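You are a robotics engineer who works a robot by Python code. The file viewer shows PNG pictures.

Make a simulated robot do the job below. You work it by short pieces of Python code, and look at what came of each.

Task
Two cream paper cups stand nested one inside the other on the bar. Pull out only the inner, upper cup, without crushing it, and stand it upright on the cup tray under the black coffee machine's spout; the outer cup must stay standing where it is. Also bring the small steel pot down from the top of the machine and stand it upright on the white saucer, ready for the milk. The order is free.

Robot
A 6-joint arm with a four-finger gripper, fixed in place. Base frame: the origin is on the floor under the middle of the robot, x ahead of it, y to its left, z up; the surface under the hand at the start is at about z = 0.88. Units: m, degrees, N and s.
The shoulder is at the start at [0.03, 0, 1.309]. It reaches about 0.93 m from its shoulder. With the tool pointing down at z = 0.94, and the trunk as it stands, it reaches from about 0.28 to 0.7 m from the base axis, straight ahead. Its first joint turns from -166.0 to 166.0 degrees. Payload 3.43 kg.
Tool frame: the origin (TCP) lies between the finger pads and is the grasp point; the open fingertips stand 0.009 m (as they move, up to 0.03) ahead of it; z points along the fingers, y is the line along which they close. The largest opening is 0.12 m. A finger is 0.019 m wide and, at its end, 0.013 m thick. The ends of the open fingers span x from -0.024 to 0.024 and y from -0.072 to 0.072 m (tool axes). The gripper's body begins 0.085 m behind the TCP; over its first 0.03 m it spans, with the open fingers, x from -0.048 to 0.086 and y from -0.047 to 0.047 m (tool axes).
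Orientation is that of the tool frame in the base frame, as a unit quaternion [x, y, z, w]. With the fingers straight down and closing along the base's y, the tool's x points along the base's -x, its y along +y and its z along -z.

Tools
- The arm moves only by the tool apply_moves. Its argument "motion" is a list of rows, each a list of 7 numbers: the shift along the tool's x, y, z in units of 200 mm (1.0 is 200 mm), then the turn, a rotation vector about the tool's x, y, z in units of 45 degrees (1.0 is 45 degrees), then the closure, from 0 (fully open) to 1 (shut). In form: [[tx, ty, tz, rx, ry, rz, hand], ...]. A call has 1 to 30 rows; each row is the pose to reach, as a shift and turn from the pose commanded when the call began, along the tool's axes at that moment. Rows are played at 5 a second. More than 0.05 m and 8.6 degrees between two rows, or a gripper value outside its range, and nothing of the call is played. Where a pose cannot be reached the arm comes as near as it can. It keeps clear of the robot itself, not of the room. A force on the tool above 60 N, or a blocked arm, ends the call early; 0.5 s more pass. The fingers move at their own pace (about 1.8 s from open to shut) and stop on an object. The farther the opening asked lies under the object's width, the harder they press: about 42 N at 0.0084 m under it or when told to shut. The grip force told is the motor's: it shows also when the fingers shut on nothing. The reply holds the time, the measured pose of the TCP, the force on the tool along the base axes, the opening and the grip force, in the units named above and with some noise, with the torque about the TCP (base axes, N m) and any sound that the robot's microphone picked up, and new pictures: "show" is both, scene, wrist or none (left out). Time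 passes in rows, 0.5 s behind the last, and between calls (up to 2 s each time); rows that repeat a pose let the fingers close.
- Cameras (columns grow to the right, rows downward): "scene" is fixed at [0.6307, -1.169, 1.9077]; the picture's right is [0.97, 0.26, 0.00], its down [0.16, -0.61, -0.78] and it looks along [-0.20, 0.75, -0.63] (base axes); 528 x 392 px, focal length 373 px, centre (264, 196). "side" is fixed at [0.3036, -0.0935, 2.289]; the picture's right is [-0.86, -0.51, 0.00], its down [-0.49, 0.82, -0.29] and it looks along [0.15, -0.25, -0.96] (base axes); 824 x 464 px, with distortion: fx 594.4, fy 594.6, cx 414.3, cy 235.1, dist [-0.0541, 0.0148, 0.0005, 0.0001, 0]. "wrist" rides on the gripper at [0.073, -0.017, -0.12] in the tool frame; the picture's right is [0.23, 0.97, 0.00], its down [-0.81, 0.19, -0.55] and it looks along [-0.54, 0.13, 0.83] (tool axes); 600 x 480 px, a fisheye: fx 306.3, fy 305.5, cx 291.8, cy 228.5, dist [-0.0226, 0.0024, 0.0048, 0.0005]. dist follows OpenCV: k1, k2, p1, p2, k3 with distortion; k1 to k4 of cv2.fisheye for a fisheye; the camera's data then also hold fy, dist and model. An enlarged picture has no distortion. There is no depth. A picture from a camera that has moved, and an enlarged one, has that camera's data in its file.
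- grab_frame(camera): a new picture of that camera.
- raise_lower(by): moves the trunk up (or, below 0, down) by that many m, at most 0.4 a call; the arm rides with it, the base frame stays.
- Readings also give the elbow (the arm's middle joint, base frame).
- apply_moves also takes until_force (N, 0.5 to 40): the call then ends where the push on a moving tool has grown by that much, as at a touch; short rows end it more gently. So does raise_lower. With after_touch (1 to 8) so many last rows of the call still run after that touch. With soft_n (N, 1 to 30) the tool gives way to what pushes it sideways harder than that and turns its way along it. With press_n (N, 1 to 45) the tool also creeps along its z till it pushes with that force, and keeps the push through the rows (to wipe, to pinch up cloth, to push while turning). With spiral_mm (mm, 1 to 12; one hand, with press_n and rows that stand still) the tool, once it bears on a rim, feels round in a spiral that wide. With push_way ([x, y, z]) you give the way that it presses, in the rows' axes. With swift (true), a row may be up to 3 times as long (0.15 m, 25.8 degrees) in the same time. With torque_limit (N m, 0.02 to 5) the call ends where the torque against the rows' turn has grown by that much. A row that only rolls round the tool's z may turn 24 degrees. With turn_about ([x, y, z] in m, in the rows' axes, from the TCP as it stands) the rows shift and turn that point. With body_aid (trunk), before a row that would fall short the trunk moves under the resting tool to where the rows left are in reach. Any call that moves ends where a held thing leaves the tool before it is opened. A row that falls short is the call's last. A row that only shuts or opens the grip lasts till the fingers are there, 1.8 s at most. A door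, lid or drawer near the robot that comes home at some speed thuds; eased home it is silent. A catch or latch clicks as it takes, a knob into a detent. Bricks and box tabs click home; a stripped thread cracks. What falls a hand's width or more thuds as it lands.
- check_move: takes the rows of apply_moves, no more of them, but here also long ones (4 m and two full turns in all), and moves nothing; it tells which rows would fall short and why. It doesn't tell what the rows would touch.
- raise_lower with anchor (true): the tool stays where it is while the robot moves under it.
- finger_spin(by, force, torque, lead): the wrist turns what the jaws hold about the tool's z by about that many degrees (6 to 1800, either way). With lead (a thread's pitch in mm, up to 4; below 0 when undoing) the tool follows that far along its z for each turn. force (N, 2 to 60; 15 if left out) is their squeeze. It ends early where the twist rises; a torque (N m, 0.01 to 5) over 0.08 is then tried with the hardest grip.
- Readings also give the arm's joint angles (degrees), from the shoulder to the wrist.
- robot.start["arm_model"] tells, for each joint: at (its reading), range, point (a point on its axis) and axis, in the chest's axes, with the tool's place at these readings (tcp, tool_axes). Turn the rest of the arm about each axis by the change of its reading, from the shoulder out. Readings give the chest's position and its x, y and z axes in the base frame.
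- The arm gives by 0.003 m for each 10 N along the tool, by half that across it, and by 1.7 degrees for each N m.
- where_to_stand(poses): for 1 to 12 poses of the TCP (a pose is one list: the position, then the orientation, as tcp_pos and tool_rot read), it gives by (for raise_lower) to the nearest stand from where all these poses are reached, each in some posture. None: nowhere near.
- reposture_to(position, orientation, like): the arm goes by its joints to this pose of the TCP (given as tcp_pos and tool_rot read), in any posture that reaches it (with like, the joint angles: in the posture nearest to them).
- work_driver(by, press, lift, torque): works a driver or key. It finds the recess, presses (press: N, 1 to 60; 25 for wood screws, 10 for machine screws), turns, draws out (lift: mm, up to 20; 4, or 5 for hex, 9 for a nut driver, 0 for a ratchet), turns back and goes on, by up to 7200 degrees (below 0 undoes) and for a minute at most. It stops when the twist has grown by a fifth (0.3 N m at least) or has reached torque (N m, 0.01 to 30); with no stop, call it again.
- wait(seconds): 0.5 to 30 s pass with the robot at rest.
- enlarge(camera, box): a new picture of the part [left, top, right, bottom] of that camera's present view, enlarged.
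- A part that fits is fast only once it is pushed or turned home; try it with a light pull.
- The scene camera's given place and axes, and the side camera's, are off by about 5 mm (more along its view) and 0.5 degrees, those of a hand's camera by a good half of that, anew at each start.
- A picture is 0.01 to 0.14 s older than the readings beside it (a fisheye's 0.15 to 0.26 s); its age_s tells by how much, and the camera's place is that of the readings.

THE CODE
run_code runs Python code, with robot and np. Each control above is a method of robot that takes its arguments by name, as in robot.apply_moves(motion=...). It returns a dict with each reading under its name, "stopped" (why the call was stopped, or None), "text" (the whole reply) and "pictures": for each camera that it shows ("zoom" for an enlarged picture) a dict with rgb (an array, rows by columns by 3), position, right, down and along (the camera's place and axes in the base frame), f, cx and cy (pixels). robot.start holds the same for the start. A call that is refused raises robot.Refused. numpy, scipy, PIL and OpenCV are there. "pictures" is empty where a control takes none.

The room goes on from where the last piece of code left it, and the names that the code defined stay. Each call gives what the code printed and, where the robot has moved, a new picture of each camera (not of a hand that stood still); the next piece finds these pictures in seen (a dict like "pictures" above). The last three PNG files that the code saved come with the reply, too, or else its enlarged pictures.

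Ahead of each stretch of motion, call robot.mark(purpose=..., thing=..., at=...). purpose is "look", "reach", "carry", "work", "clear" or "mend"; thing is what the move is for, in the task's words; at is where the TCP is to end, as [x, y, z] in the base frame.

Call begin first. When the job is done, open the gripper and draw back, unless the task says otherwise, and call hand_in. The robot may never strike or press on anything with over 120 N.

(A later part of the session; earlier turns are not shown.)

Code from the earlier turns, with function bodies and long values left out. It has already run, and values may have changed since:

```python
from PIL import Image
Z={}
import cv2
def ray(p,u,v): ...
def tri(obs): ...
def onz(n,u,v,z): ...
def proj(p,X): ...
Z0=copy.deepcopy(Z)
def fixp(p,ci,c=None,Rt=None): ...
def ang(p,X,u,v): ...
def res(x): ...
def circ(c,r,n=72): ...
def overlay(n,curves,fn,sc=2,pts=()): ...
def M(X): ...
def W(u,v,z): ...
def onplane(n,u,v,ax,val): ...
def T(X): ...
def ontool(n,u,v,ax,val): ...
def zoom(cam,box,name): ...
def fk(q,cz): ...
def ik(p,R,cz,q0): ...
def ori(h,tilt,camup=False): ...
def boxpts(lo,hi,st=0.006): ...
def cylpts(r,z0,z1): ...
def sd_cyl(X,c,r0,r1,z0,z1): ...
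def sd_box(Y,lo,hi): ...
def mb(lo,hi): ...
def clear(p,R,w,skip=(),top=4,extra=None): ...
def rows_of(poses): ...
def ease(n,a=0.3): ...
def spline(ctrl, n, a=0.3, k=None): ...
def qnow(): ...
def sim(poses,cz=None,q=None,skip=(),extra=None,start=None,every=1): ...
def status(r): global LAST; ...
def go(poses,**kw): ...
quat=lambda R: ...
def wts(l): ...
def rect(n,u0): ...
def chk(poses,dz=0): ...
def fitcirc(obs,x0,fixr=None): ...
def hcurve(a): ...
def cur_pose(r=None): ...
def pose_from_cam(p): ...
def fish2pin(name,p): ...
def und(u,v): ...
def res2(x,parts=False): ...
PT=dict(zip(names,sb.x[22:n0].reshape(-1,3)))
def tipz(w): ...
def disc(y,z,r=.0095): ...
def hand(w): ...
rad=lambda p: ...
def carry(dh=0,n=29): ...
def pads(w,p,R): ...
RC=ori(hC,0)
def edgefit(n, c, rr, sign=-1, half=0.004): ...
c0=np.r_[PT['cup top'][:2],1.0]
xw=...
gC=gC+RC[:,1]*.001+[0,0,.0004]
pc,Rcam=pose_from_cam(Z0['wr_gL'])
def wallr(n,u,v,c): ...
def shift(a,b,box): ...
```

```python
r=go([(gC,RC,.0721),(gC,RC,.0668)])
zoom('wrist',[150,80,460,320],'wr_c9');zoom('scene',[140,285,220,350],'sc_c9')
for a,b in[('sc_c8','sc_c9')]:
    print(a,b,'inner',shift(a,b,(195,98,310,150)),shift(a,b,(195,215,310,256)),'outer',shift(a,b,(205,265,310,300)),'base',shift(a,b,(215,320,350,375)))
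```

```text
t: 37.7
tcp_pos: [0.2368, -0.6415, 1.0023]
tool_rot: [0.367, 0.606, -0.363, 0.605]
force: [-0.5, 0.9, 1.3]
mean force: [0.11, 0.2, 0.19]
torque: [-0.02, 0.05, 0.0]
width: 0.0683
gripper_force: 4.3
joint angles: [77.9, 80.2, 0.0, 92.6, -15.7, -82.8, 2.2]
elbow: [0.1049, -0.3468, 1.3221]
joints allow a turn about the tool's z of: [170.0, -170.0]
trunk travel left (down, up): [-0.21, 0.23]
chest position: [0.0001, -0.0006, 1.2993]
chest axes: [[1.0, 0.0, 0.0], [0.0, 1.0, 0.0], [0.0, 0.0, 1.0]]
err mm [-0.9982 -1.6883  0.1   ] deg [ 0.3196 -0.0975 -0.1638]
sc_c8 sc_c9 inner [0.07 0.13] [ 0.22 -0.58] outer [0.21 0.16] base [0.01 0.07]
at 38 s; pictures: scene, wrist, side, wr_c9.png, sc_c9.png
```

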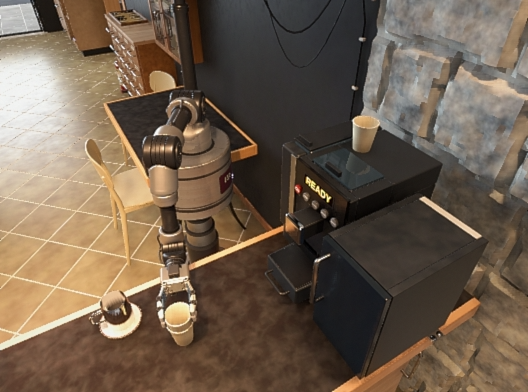

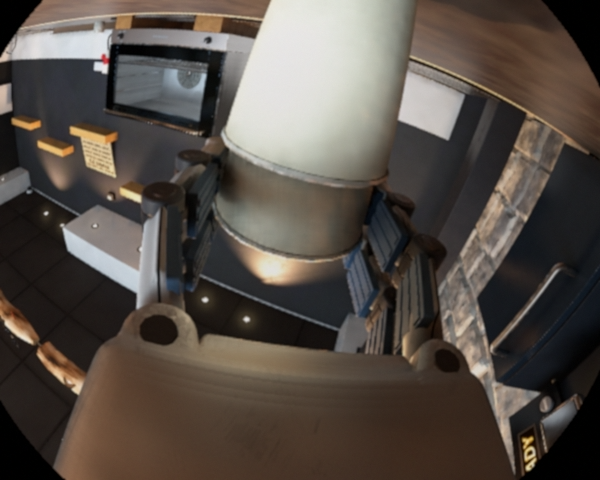

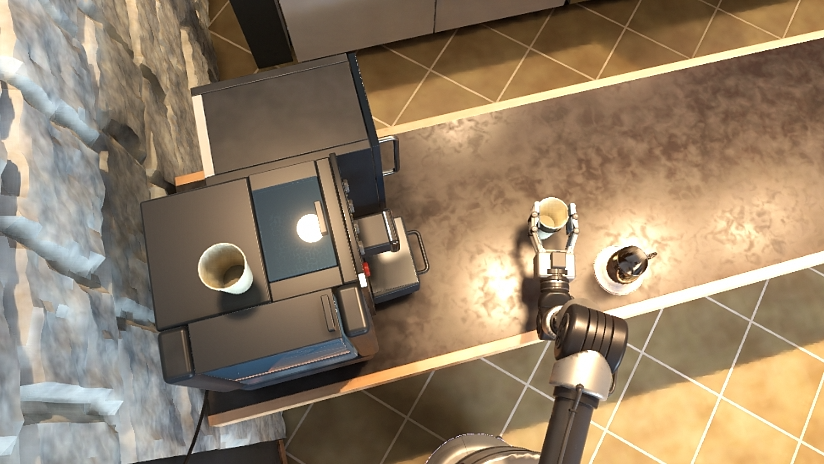

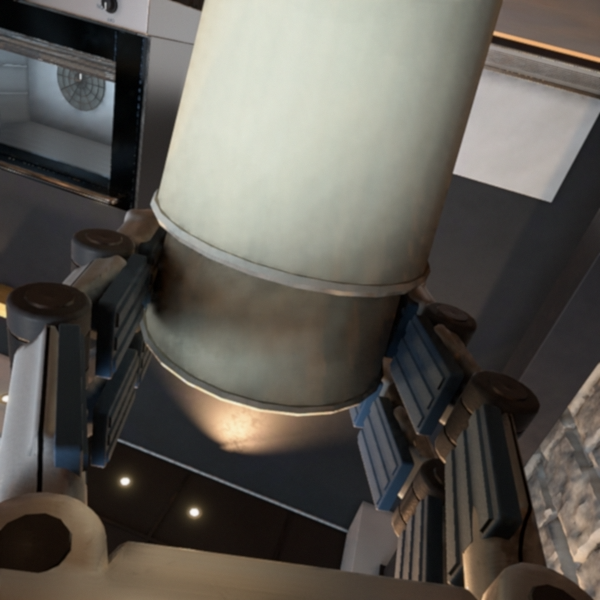

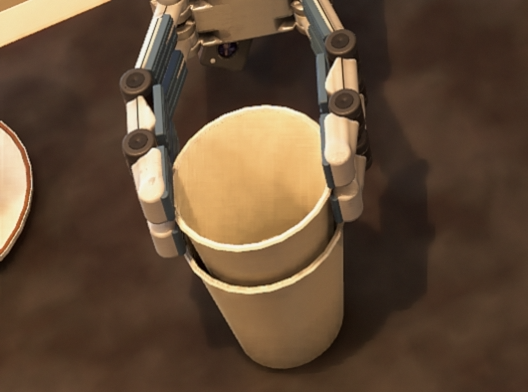

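```python
wC=.0668
robot.mark(purpose='work',thing='inner, upper cup',at=[float(a) for a in gC+[0,0,.085]])
r=go([(gC+[0,0,d],RC,wC) for d in .02*ease(6)])
zoom('wrist',[150,0,460,320],'wr_c10');zoom('scene',[140,285,220,350],'sc_c10')
print(shift('sc_c9','sc_c10',(215,320,350,375)))
```

```text
t: 39.1
tcp_pos: [0.2375, -0.6407, 1.0206]
tool_rot: [0.368, 0.607, -0.363, 0.604]
force: [0.5, 0.3, -0.3]
torque: [-0.01, -0.02, 0.03]
width: 0.0676
gripper_force: 2.5
joint angles: [77.7, 77.1, 0.0, 95.5, -15.6, -82.5, 2.2]
elbow: [0.1065, -0.3444, 1.3415]
joints allow a turn about the tool's z of: [170.0, -170.0]
trunk travel left (down, up): [-0.21, 0.23]
chest position: [0.0001, -0.0006, 1.2993]
chest axes: [[1.0, 0.0, 0.0], [0.0, 1.0, 0.0], [0.0, 0.0, 1.0]]
err mm [-0.2982 -0.8883 -1.6   ] deg [ 0.4724 -0.0003 -0.2332]
[ -2.04 -20.2 ]
at 39 s; pictures: scene, wrist, side, wr_c10.png, sc_c10.png
```

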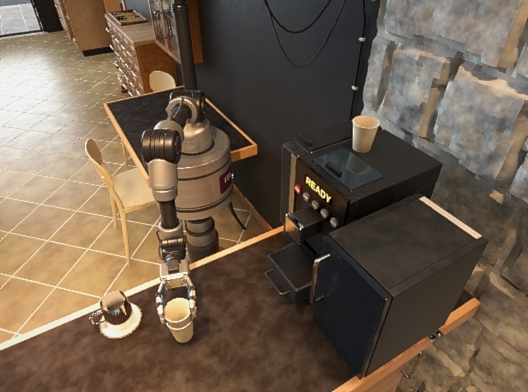

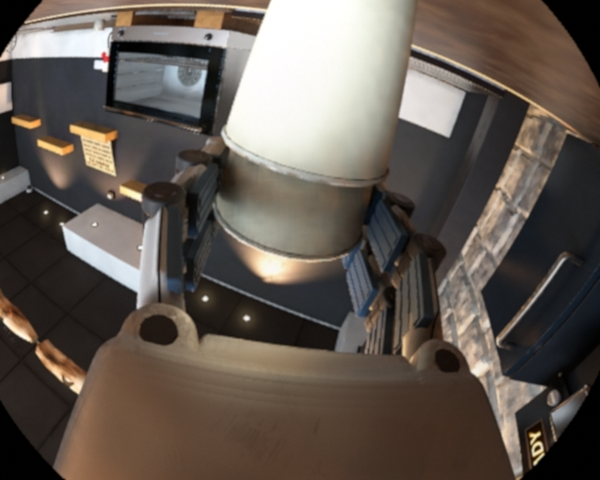

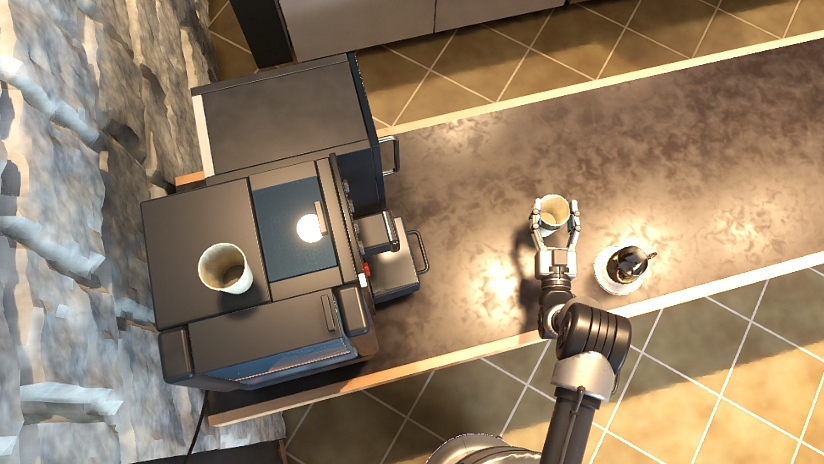

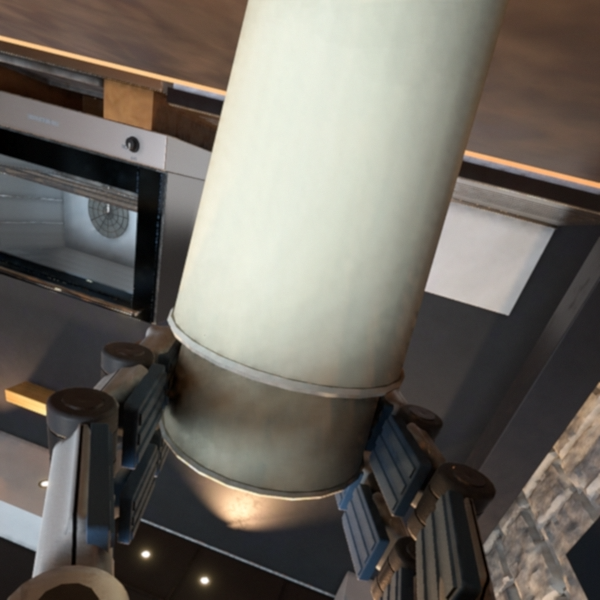

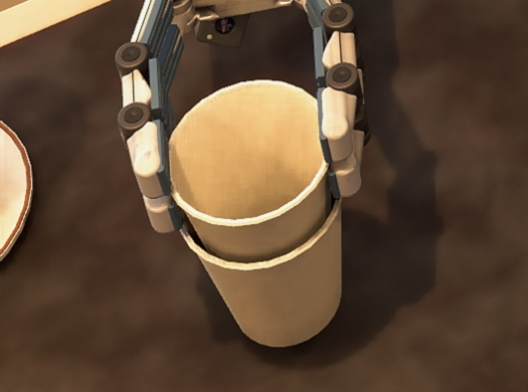

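```python
zoom('wrist',[150,80,460,320],'wr_c11');zoom('scene',[140,285,220,350],'sc_c11');zoom('side',[505,180,595,260],'sd_c11')
a,b='wr_c9','wr_c11'
print('outer rim',shift(a,b,(180,220,390,305)),'inner rim',shift(a,b,(165,350,345,425)))
print(shift('sc_c10','sc_c11',(215,300,350,355)))
```

```text
outer rim [ 0.17 -1.93] inner rim [ 0.24 -0.49]
[-0.  0.]
at 39 s; pictures: wr_c11.png, sc_c11.png, sd_c11.png
```

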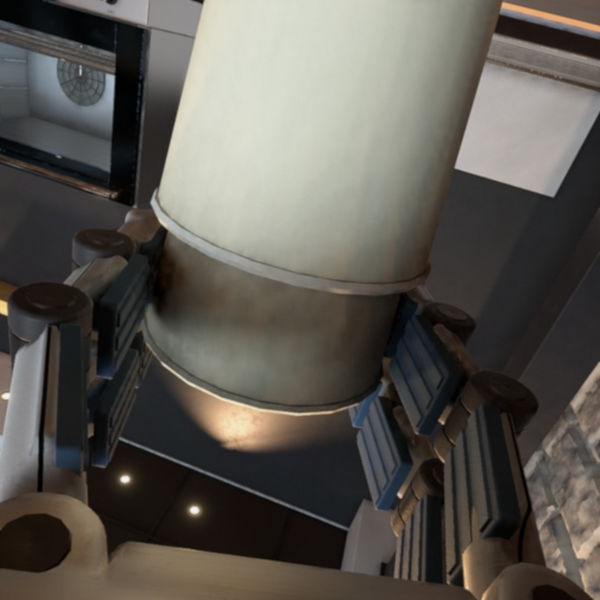

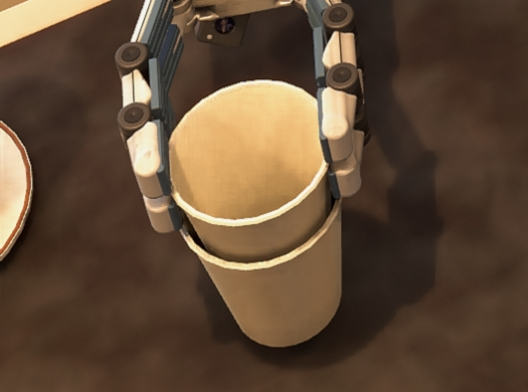

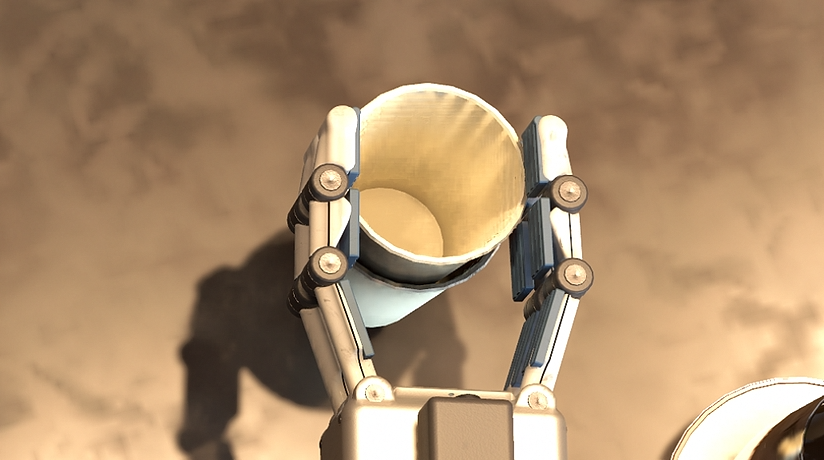

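```python
robot.mark(purpose='mend',thing='outer cup clinging to the inner cup',at=[float(a) for a in gC+[0,0,.007]])
r=go([(gC+[0,0,.02-d],RC,wC) for d in .013*ease(4)])
zoom('wrist',[150,80,460,320],'wr_c12');zoom('scene',[140,285,220,350],'sc_c12')
def report(k):
    for nm,a,b,box in[('outer rim','wr_c9','wr_c'+k,(180,220,390,305)),('inner rim','wr_c9','wr_c'+k,(165,350,345,425)),('base','sc_c9','sc_c'+k,(215,320,350,375))]:
        try: print(nm,shift(a,b,box))
        except Exception as e: print(nm,'no match')
report('12')
```

```text
t: 40.2
tcp_pos: [0.238, -0.6409, 1.0098]
tool_rot: [0.368, 0.606, -0.363, 0.605]
force: [-0.3, 0.4, 0.6]
torque: [-0.01, -0.02, 0.03]
width: 0.0676
gripper_force: 2.8
joint angles: [77.7, 79.0, 0.0, 93.8, -15.6, -82.8, 2.2]
elbow: [0.107, -0.3456, 1.3303]
joints allow a turn about the tool's z of: [170.0, -170.0]
trunk travel left (down, up): [-0.21, 0.23]
chest position: [0.0001, -0.0007, 1.2993]
chest axes: [[1.0, 0.0, 0.0], [0.0, 1.0, 0.0], [0.0, 0.0, 1.0]]
err mm [ 0.2018 -1.0883  0.6   ] deg [ 0.3889 -0.1392 -0.2332]
outer rim [ 0.17 -3.39]
inner rim [ 0.14 -0.51]
base [ 1.51 -6.68]
at 40 s; pictures: scene, wrist, side, wr_c12.png, sc_c12.png
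```

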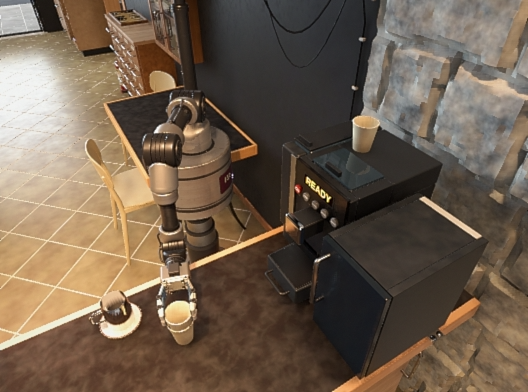

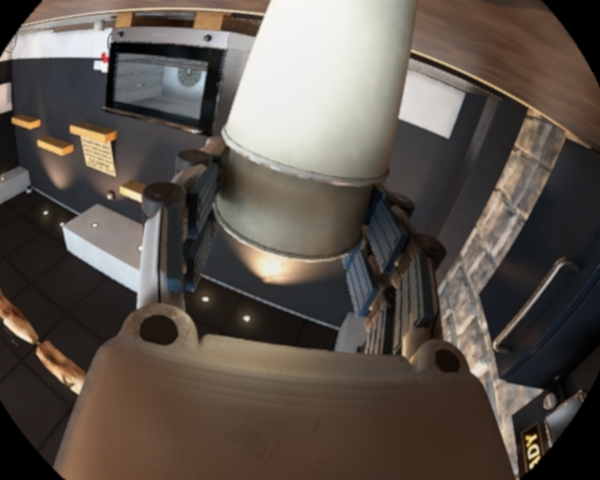

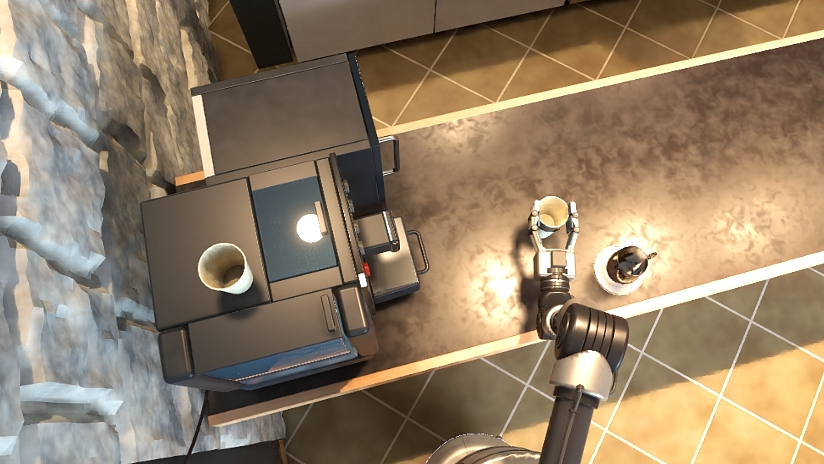

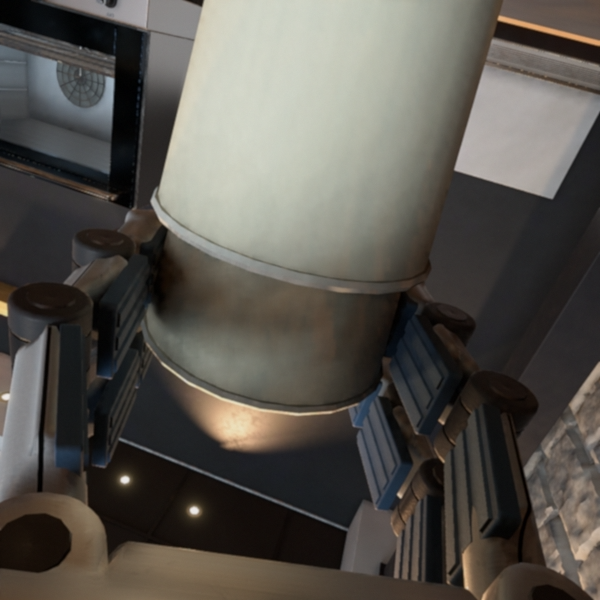

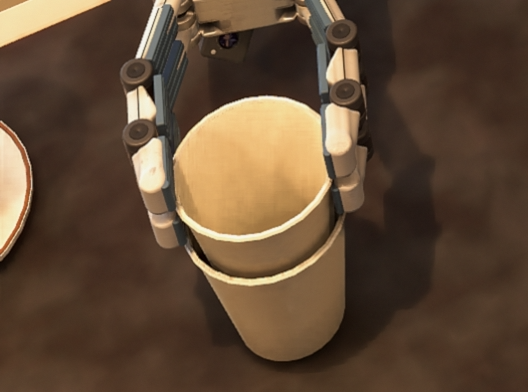

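```python
robot.mark(purpose='work',thing='inner, upper cup',at=[float(a) for a in gC+[0,0,.007]])
r=robot.wait(seconds=3);status(r)
zoom('wrist',[150,80,460,320],'wr_c13');zoom('scene',[140,285,220,350],'sc_c13');report('13')
```

```text
t: 43.2
tcp_pos: [0.2379, -0.6409, 1.0101]
tool_rot: [0.369, 0.606, -0.363, 0.604]
force: [-1.2, 0.7, -0.4]
mean force: [-0.05, 0.02, 0.17]
torque: [0.0, 0.04, -0.02]
width: 0.0676
gripper_force: 2.5
joint angles: [77.7, 79.0, 0.0, 93.8, -15.5, -82.8, 2.2]
elbow: [0.107, -0.3456, 1.3303]
trunk travel left (down, up): [-0.21, 0.23]
chest position: [0.0001, -0.0006, 1.2993]
chest axes: [[1.0, 0.0, 0.0], [0.0, 1.0, 0.0], [0.0, 0.0, 1.0]]
err mm [ 0.1018 -1.0883  0.9   ] deg [ 0.5002 -0.1115 -0.3444]
outer rim [ 0.66 -7.16]
inner rim [ 0.07 -0.49]
base [ 1.64 -6.16]
at 43 s; pictures: scene, wrist, side, wr_c13.png, sc_c13.png
```

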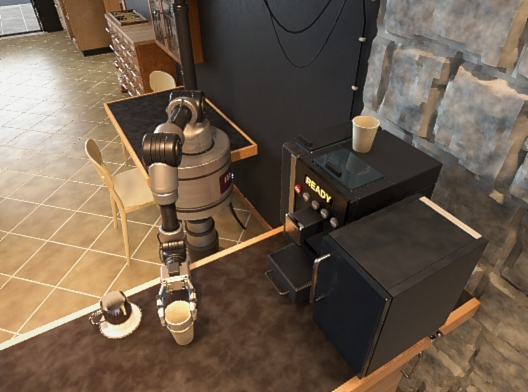

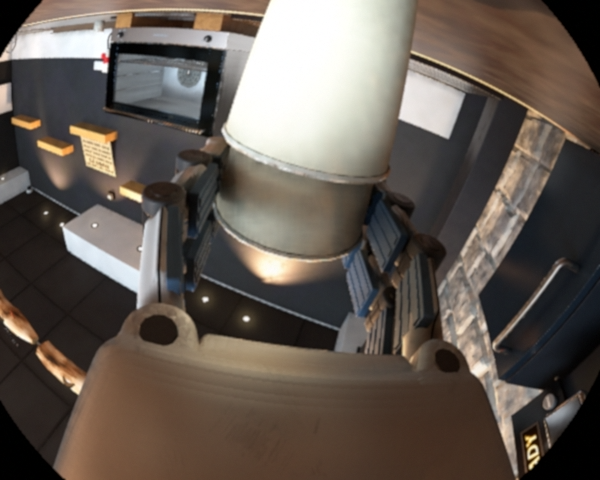

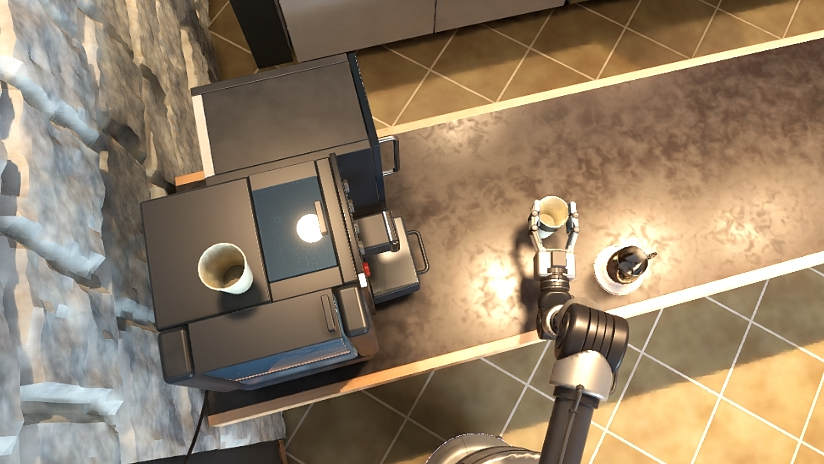

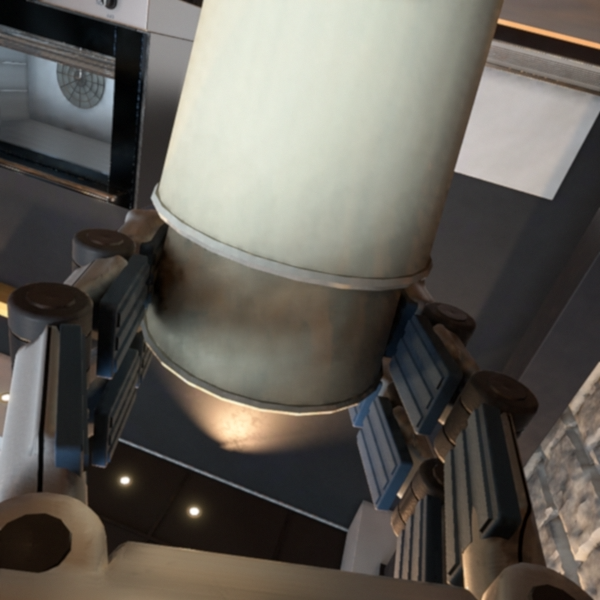

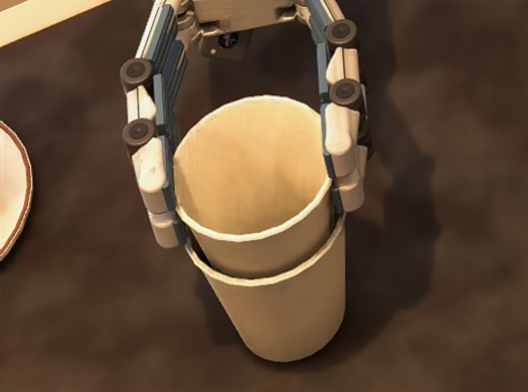

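```python
r=robot.wait(seconds=8);status(r)
zoom('wrist',[150,80,460,320],'wr_c14');zoom('scene',[140,285,220,350],'sc_c14');report('14')
```

```text
t: 51.2
tcp_pos: [0.2379, -0.6409, 1.0101]
tool_rot: [0.368, 0.606, -0.362, 0.605]
force: [0.6, 0.4, 0.0]
mean force: [-0.06, -0.04, -0.11]
torque: [0.02, -0.03, 0.02]
width: 0.0676
gripper_force: 3.1
joint angles: [77.7, 79.0, 0.0, 93.8, -15.5, -82.8, 2.2]
elbow: [0.107, -0.3456, 1.3303]
trunk travel left (down, up): [-0.21, 0.23]
chest position: [0.0001, -0.0006, 1.2993]
chest axes: [[1.0, 0.0, 0.0], [0.0, 1.0, 0.0], [0.0, 0.0, 1.0]]
err mm [ 0.1018 -1.0883  0.9   ] deg [ 0.4585 -0.181  -0.1638]
outer rim [0.12 0.59]
inner rim [ 0.05 -0.53]
base [ 2.09 -4.58]
at 51 s; pictures: scene, wrist, side, wr_c14.png, sc_c14.png
```

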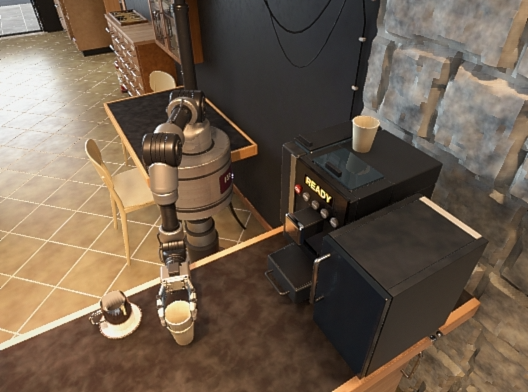

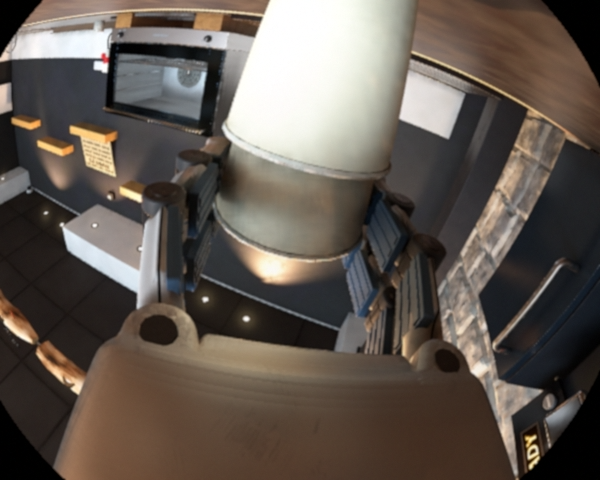

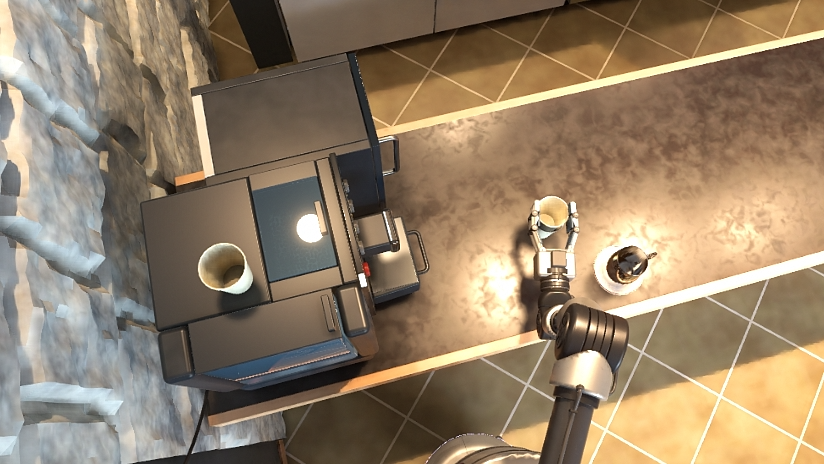

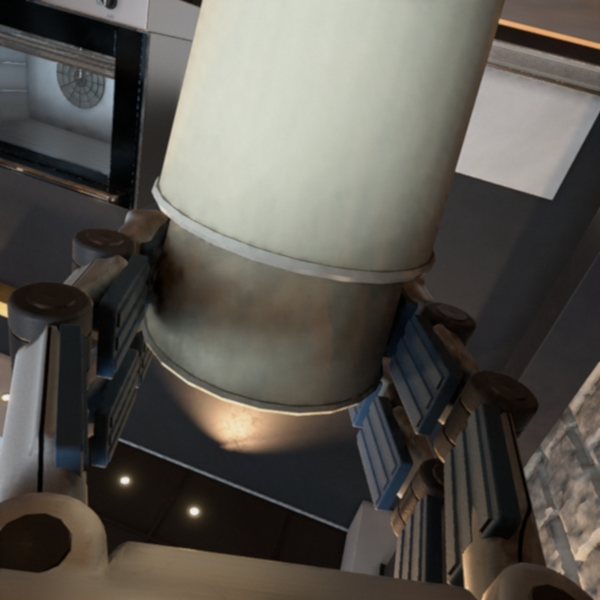

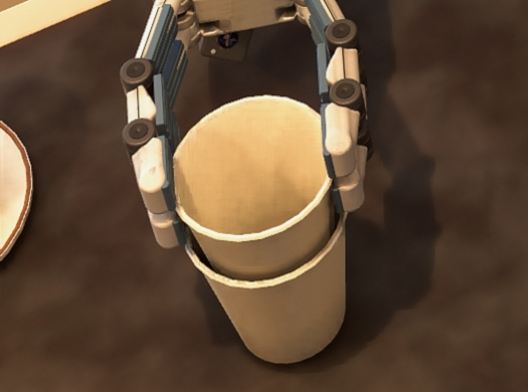

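```python
def shift(a,b,box,init=(0,0)):
    l,t,r_,b_=box;A=Z0[a]['rgb'].mean(2).astype(np.float32);B=Z0[b]['rgb'].mean(2).astype(np.float32)
    m=cv2.matchTemplate(B,A[t:b_,l:r_],cv2.TM_CCOEFF_NORMED);_,sc_,_,loc=cv2.minMaxLoc(m)
    Wm=np.array([[1,0,loc[0]],[0,1,loc[1]]],np.float32)
    _,Wm=cv2.findTransformECC(A[t:b_,l:r_],B,Wm,cv2.MOTION_TRANSLATION,(3,100,1e-6),None,3);return (Wm[:,2]-[l,t]).round(2)
for k,t in[('11',39.1),('12',40.2),('13',43.2),('14',51.2)]:
    print(t,[shift('wr_c9','wr_c'+k,b) for b in[(180,220,390,305),(155,175,200,240),(390,245,440,292)]],shift('sc_c9','sc_c'+k,(215,320,350,375)))
pc,Rcam=pose_from_cam(Z0['wr_c9'])
a=proj(Z['wr_c9'],pc+Rcam@np.array([.034,0,.012-.0385]));b=proj(Z['wr_c9'],pc+Rcam@np.array([.035,0,.012-.0385]));print('px per mm',b-a)
Image.fromarray(np.vstack([cv2.resize(Z0['wr_c'+k]['rgb'][170:310,140:445],None,fx=3,fy=3,interpolation=cv2.INTER_CUBIC) for k in('9','13','14')])).save('cmp.png')
zoom('wrist',[215,110,400,270],'wr_hi')
```

```text
39.1 [array([ 0.17, -1.93]), array([ 0.35, -1.59]), array([ 0.23, -0.95])] [ -2.06 -20.21]
40.2 [array([ 0.16, -3.37]), array([ 0.54, -2.96]), array([ 0.88, -2.52])] [ 1.52 -6.67]
43.2 [array([ 0.66, -7.17]), array([ 0.92, -6.54]), array([ 3.1 , -6.39])] [ 1.65 -6.18]
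51.2 [array([  1.1 , -14.78]), array([  1.79, -13.61]), array([  5.64, -12.48])] [ 2.07 -4.56]
px per mm [[ 1.2597 -4.3038]]
at 51 s; pictures: cmp.png, wr_hi.png
```

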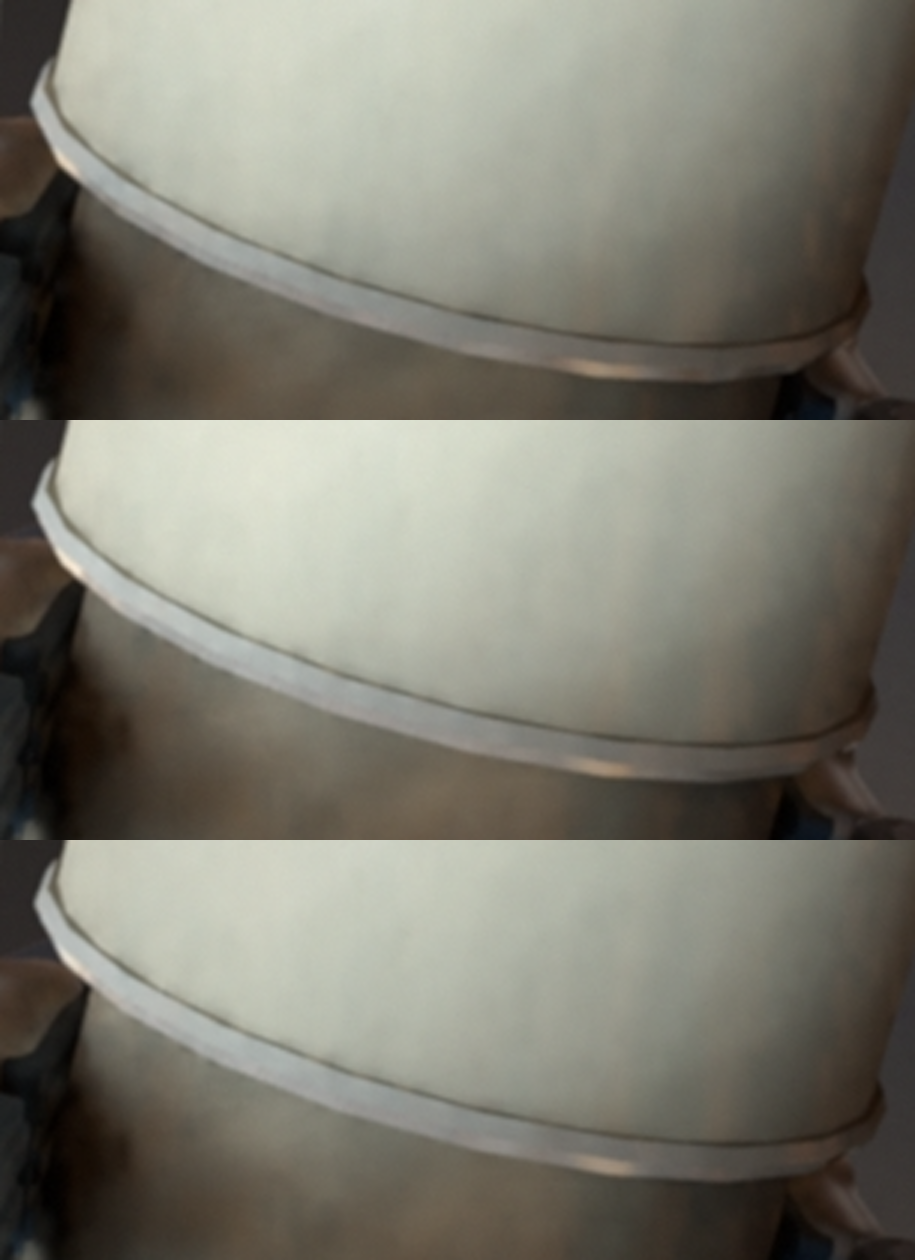

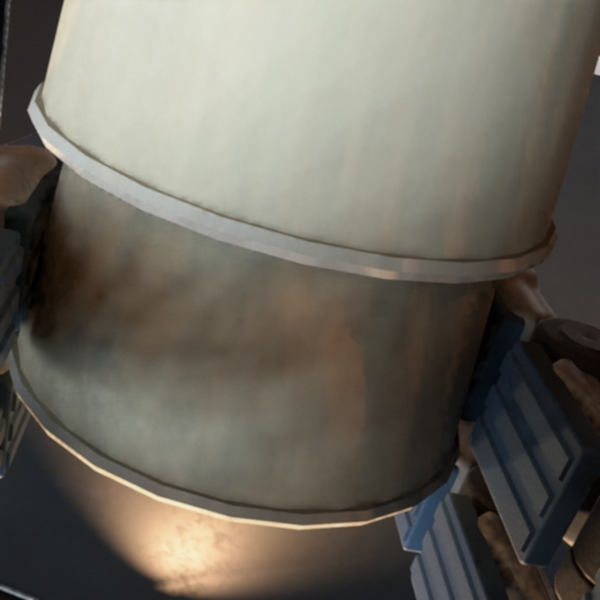

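```python
r=robot.wait(seconds=6);status(r)
zoom('wrist',[150,80,460,320],'wr_c15');zoom('scene',[140,285,220,350],'sc_c15');report('15')
```

```text
t: 57.2
tcp_pos: [0.238, -0.6409, 1.0101]
tool_rot: [0.368, 0.606, -0.363, 0.605]
force: [0.3, -0.2, 0.7]
mean force: [-0.02, -0.03, -0.13]
torque: [0.01, -0.02, -0.01]
width: 0.0676
gripper_force: 2.7
joint angles: [77.7, 79.0, 0.0, 93.8, -15.5, -82.7, 2.2]
elbow: [0.107, -0.3456, 1.3303]
trunk travel left (down, up): [-0.21, 0.23]
chest position: [0.0001, -0.0006, 1.2993]
chest axes: [[1.0, 0.0, 0.0], [0.0, 1.0, 0.0], [0.0, 0.0, 1.0]]
err mm [ 0.2018 -1.0883  0.9   ] deg [ 0.3889 -0.1392 -0.2332]
outer rim [  0.8  -17.67]
inner rim [ 0.09 -0.46]
base [ 2.28 -3.98]
at 57 s; pictures: scene, wrist, side, wr_c15.png, sc_c15.png
```

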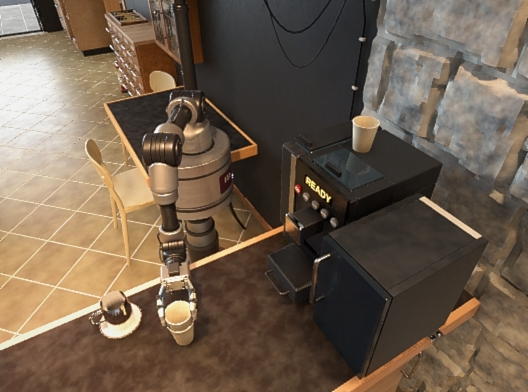

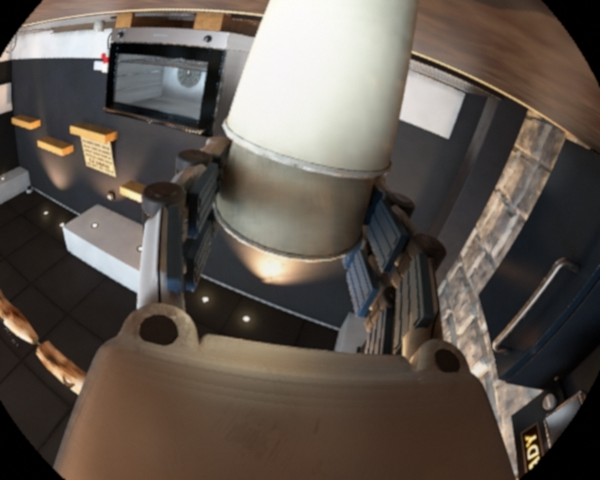

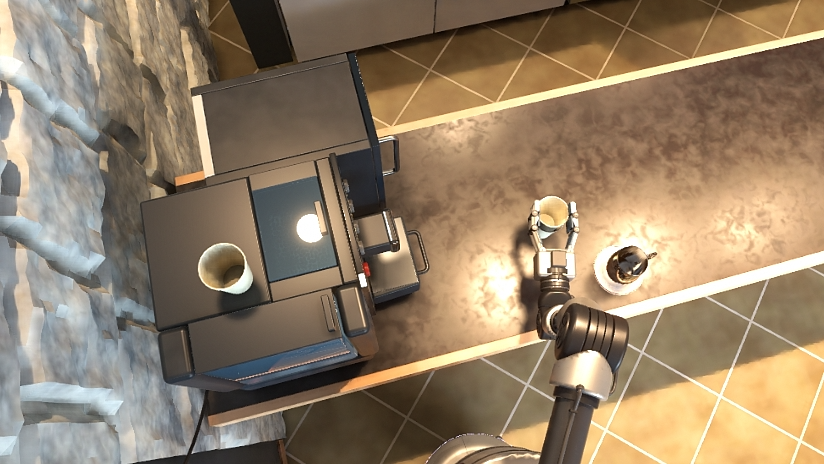

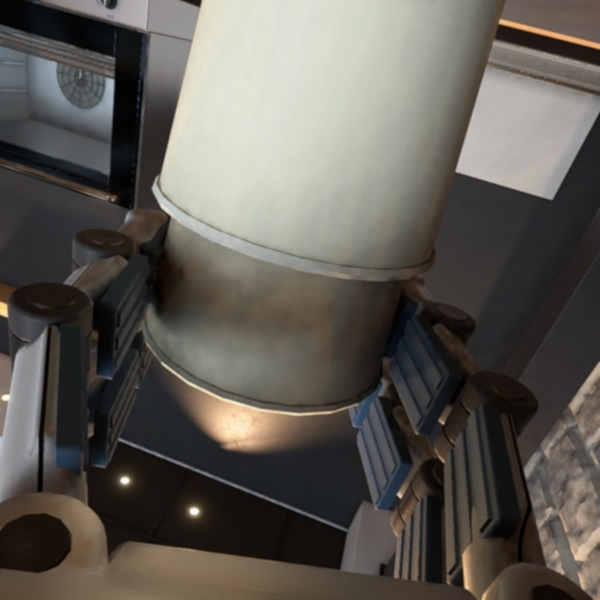

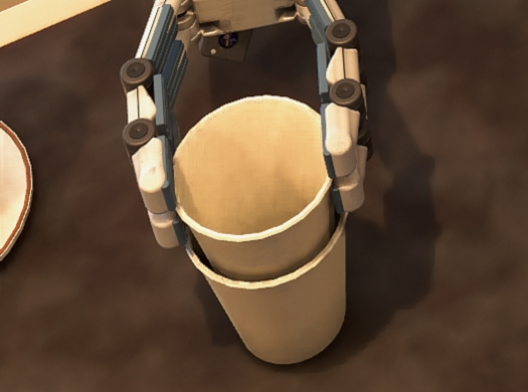

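```python
r=robot.wait(seconds=8);status(r)
zoom('wrist',[150,80,460,320],'wr_c16');zoom('scene',[140,285,220,350],'sc_c16');report('16')
```

```text
t: 65.2
tcp_pos: [0.2379, -0.6409, 1.0101]
tool_rot: [0.368, 0.606, -0.363, 0.605]
force: [-0.1, -0.9, 0.3]
mean force: [0.07, -0.03, -0.23]
torque: [-0.01, 0.01, 0.02]
width: 0.0676
gripper_force: 2.9
joint angles: [77.7, 79.0, 0.0, 93.8, -15.5, -82.8, 2.2]
elbow: [0.107, -0.3456, 1.3303]
trunk travel left (down, up): [-0.21, 0.23]
chest position: [0.0001, -0.0006, 1.2993]
chest axes: [[1.0, 0.0, 0.0], [0.0, 1.0, 0.0], [0.0, 0.0, 1.0]]
err mm [ 0.1018 -1.0883  0.9   ] deg [ 0.3889 -0.1392 -0.2332]
outer rim [  1.03 -19.52]
inner rim [ 0.07 -0.46]
base [ 2.33 -3.57]
at 65 s; pictures: scene, wrist, side, wr_c16.png, sc_c16.png
```

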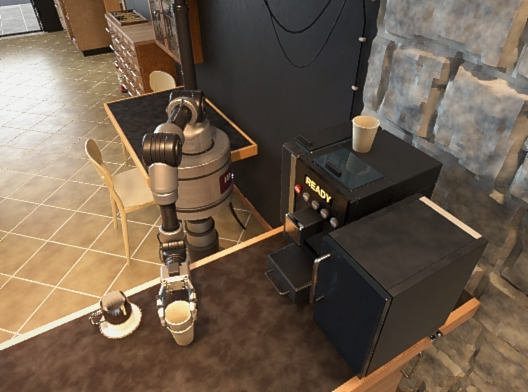

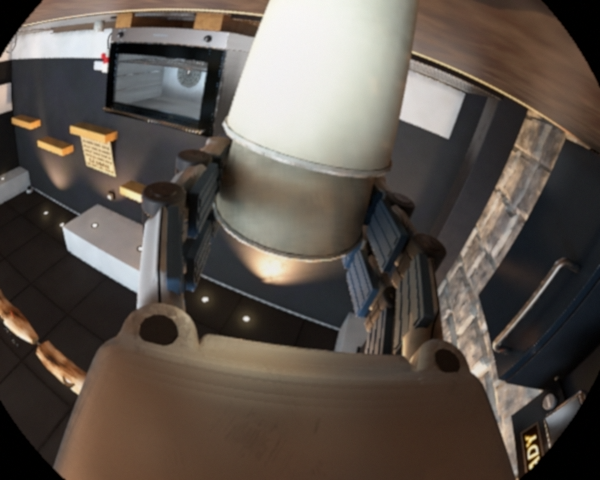

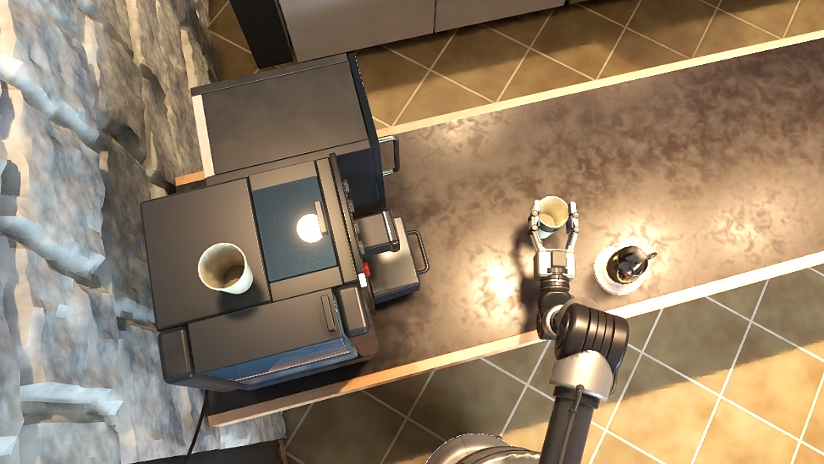

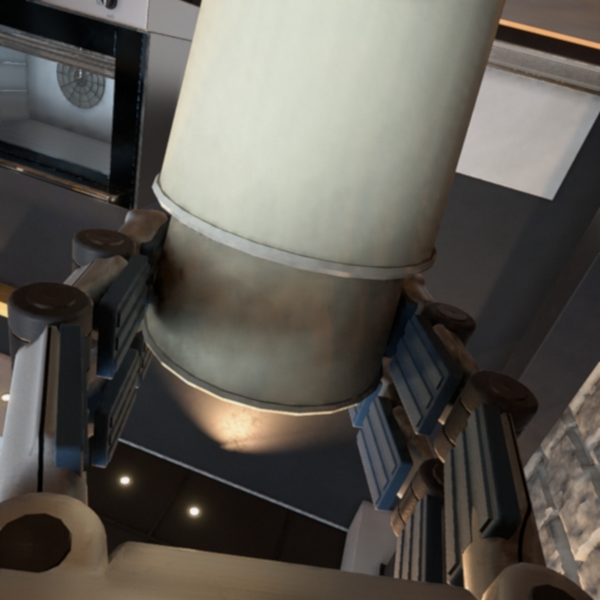

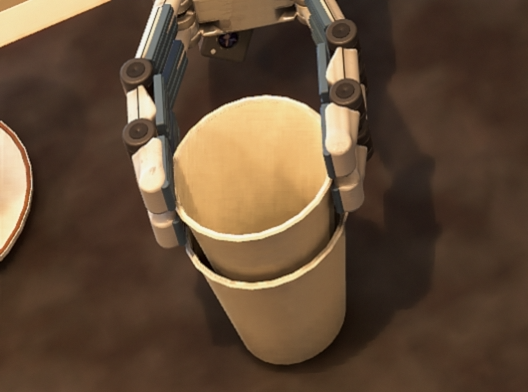

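```python
eo={n:edgefit(n,np.r_[PT['cup top'][:2],.999],.0385,half=.003) for n in('sc_cup','sd_cup')}
x,f=fitcirc(eo,[*c0,.038]);keep=np.abs(f)<.8
eo={n:[q for q,k in zip(eo[n],keep[i*60:(i+1)*60]) if k] for i,n in enumerate(eo)}
print('t=0 rim',fitcirc(eo,x)[0])
r=robot.wait(seconds=10);status(r)
zoom('wrist',[150,80,460,320],'wr_c17');zoom('scene',[140,285,220,350],'sc_c17');report('17')
```

```text
t=0 rim [ 0.2403 -0.6508  0.9996  0.0385]
t: 75.2
tcp_pos: [0.2379, -0.6409, 1.0101]
tool_rot: [0.368, 0.605, -0.364, 0.604]
force: [0.4, -0.5, 0.2]
mean force: [0.03, -0.06, -0.15]
torque: [0.0, 0.0, -0.03]
width: 0.0676
gripper_force: 2.4
joint angles: [77.7, 79.0, 0.0, 93.8, -15.5, -82.7, 2.2]
elbow: [0.107, -0.3456, 1.3303]
trunk travel left (down, up): [-0.21, 0.23]
chest position: [0.0001, -0.0006, 1.2993]
chest axes: [[1.0, 0.0, 0.0], [0.0, 1.0, 0.0], [0.0, 0.0, 1.0]]
err mm [ 0.1018 -1.0883  0.9   ] deg [ 0.3198 -0.0975 -0.3864]
outer rim [  1.21 -20.71]
inner rim [ 0.07 -0.48]
base [ 2.43 -3.32]
at 75 s; pictures: scene, wrist, side, wr_c17.png, sc_c17.png
```

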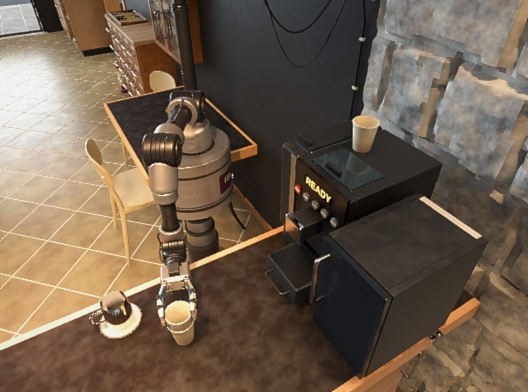

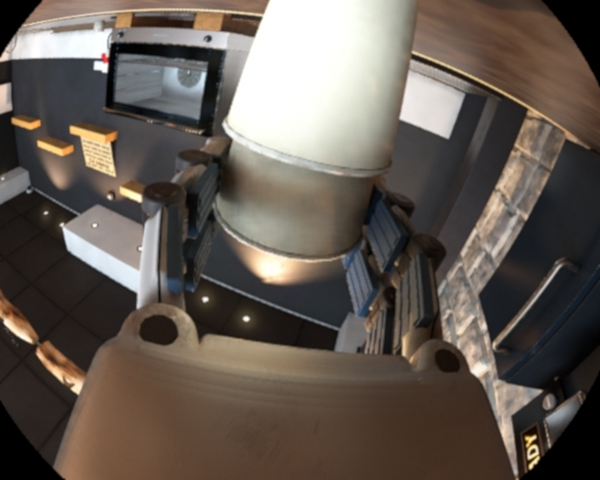

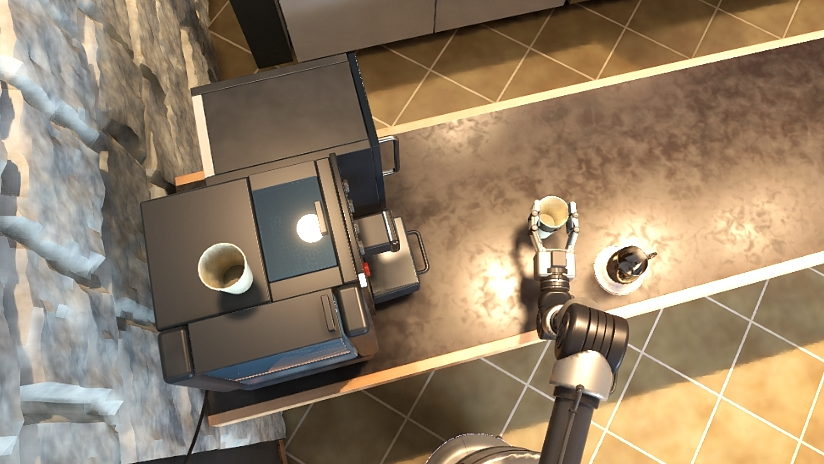

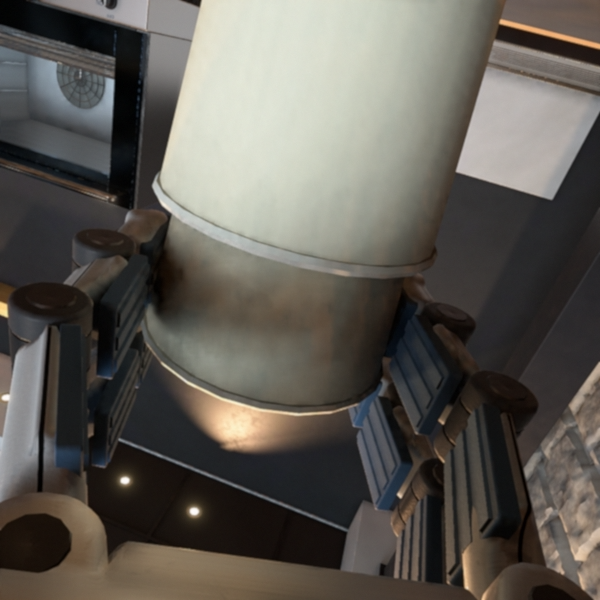

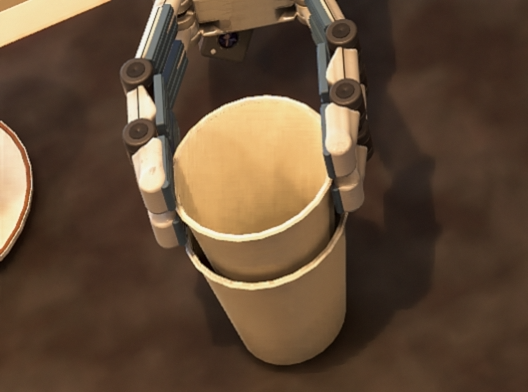

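```python
robot.mark(purpose='work',thing='inner, upper cup',at=[float(a) for a in gC+[0,0,.012]])
r=go([(gC+[0,0,d],RC,wC) for d in [.028,.008,.028,.008,.028,.012]])
zoom('wrist',[150,80,460,320],'wr_c18');zoom('scene',[140,285,220,350],'sc_c18');report('18')
```

```text
t: 76.9
tcp_pos: [0.2376, -0.6419, 1.0138]
tool_rot: [0.367, 0.605, -0.364, 0.605]
force: [-0.5, -0.3, -0.7]
torque: [0.0, 0.03, -0.01]
width: 0.0676
gripper_force: 2.4
joint angles: [77.7, 78.3, 0.0, 94.4, -15.6, -82.8, 2.2]
elbow: [0.1044, -0.3449, 1.3362]
joints allow a turn about the tool's z of: [170.0, -170.0]
trunk travel left (down, up): [-0.21, 0.23]
chest position: [0.0001, 0.0005, 1.2975]
chest axes: [[1.0, 0.0, 0.0001], [0.0, 1.0, -0.0006], [-0.0001, 0.0006, 1.0]]
err mm [-0.1982 -2.0883 -0.4   ] deg [ 0.2084 -0.1252 -0.2751]
outer rim [  0.89 -21.02]
inner rim [ 0.14 -0.46]
base [ 0.28 -7.44]
at 77 s; pictures: scene, wrist, side, wr_c18.png, sc_c18.png
```

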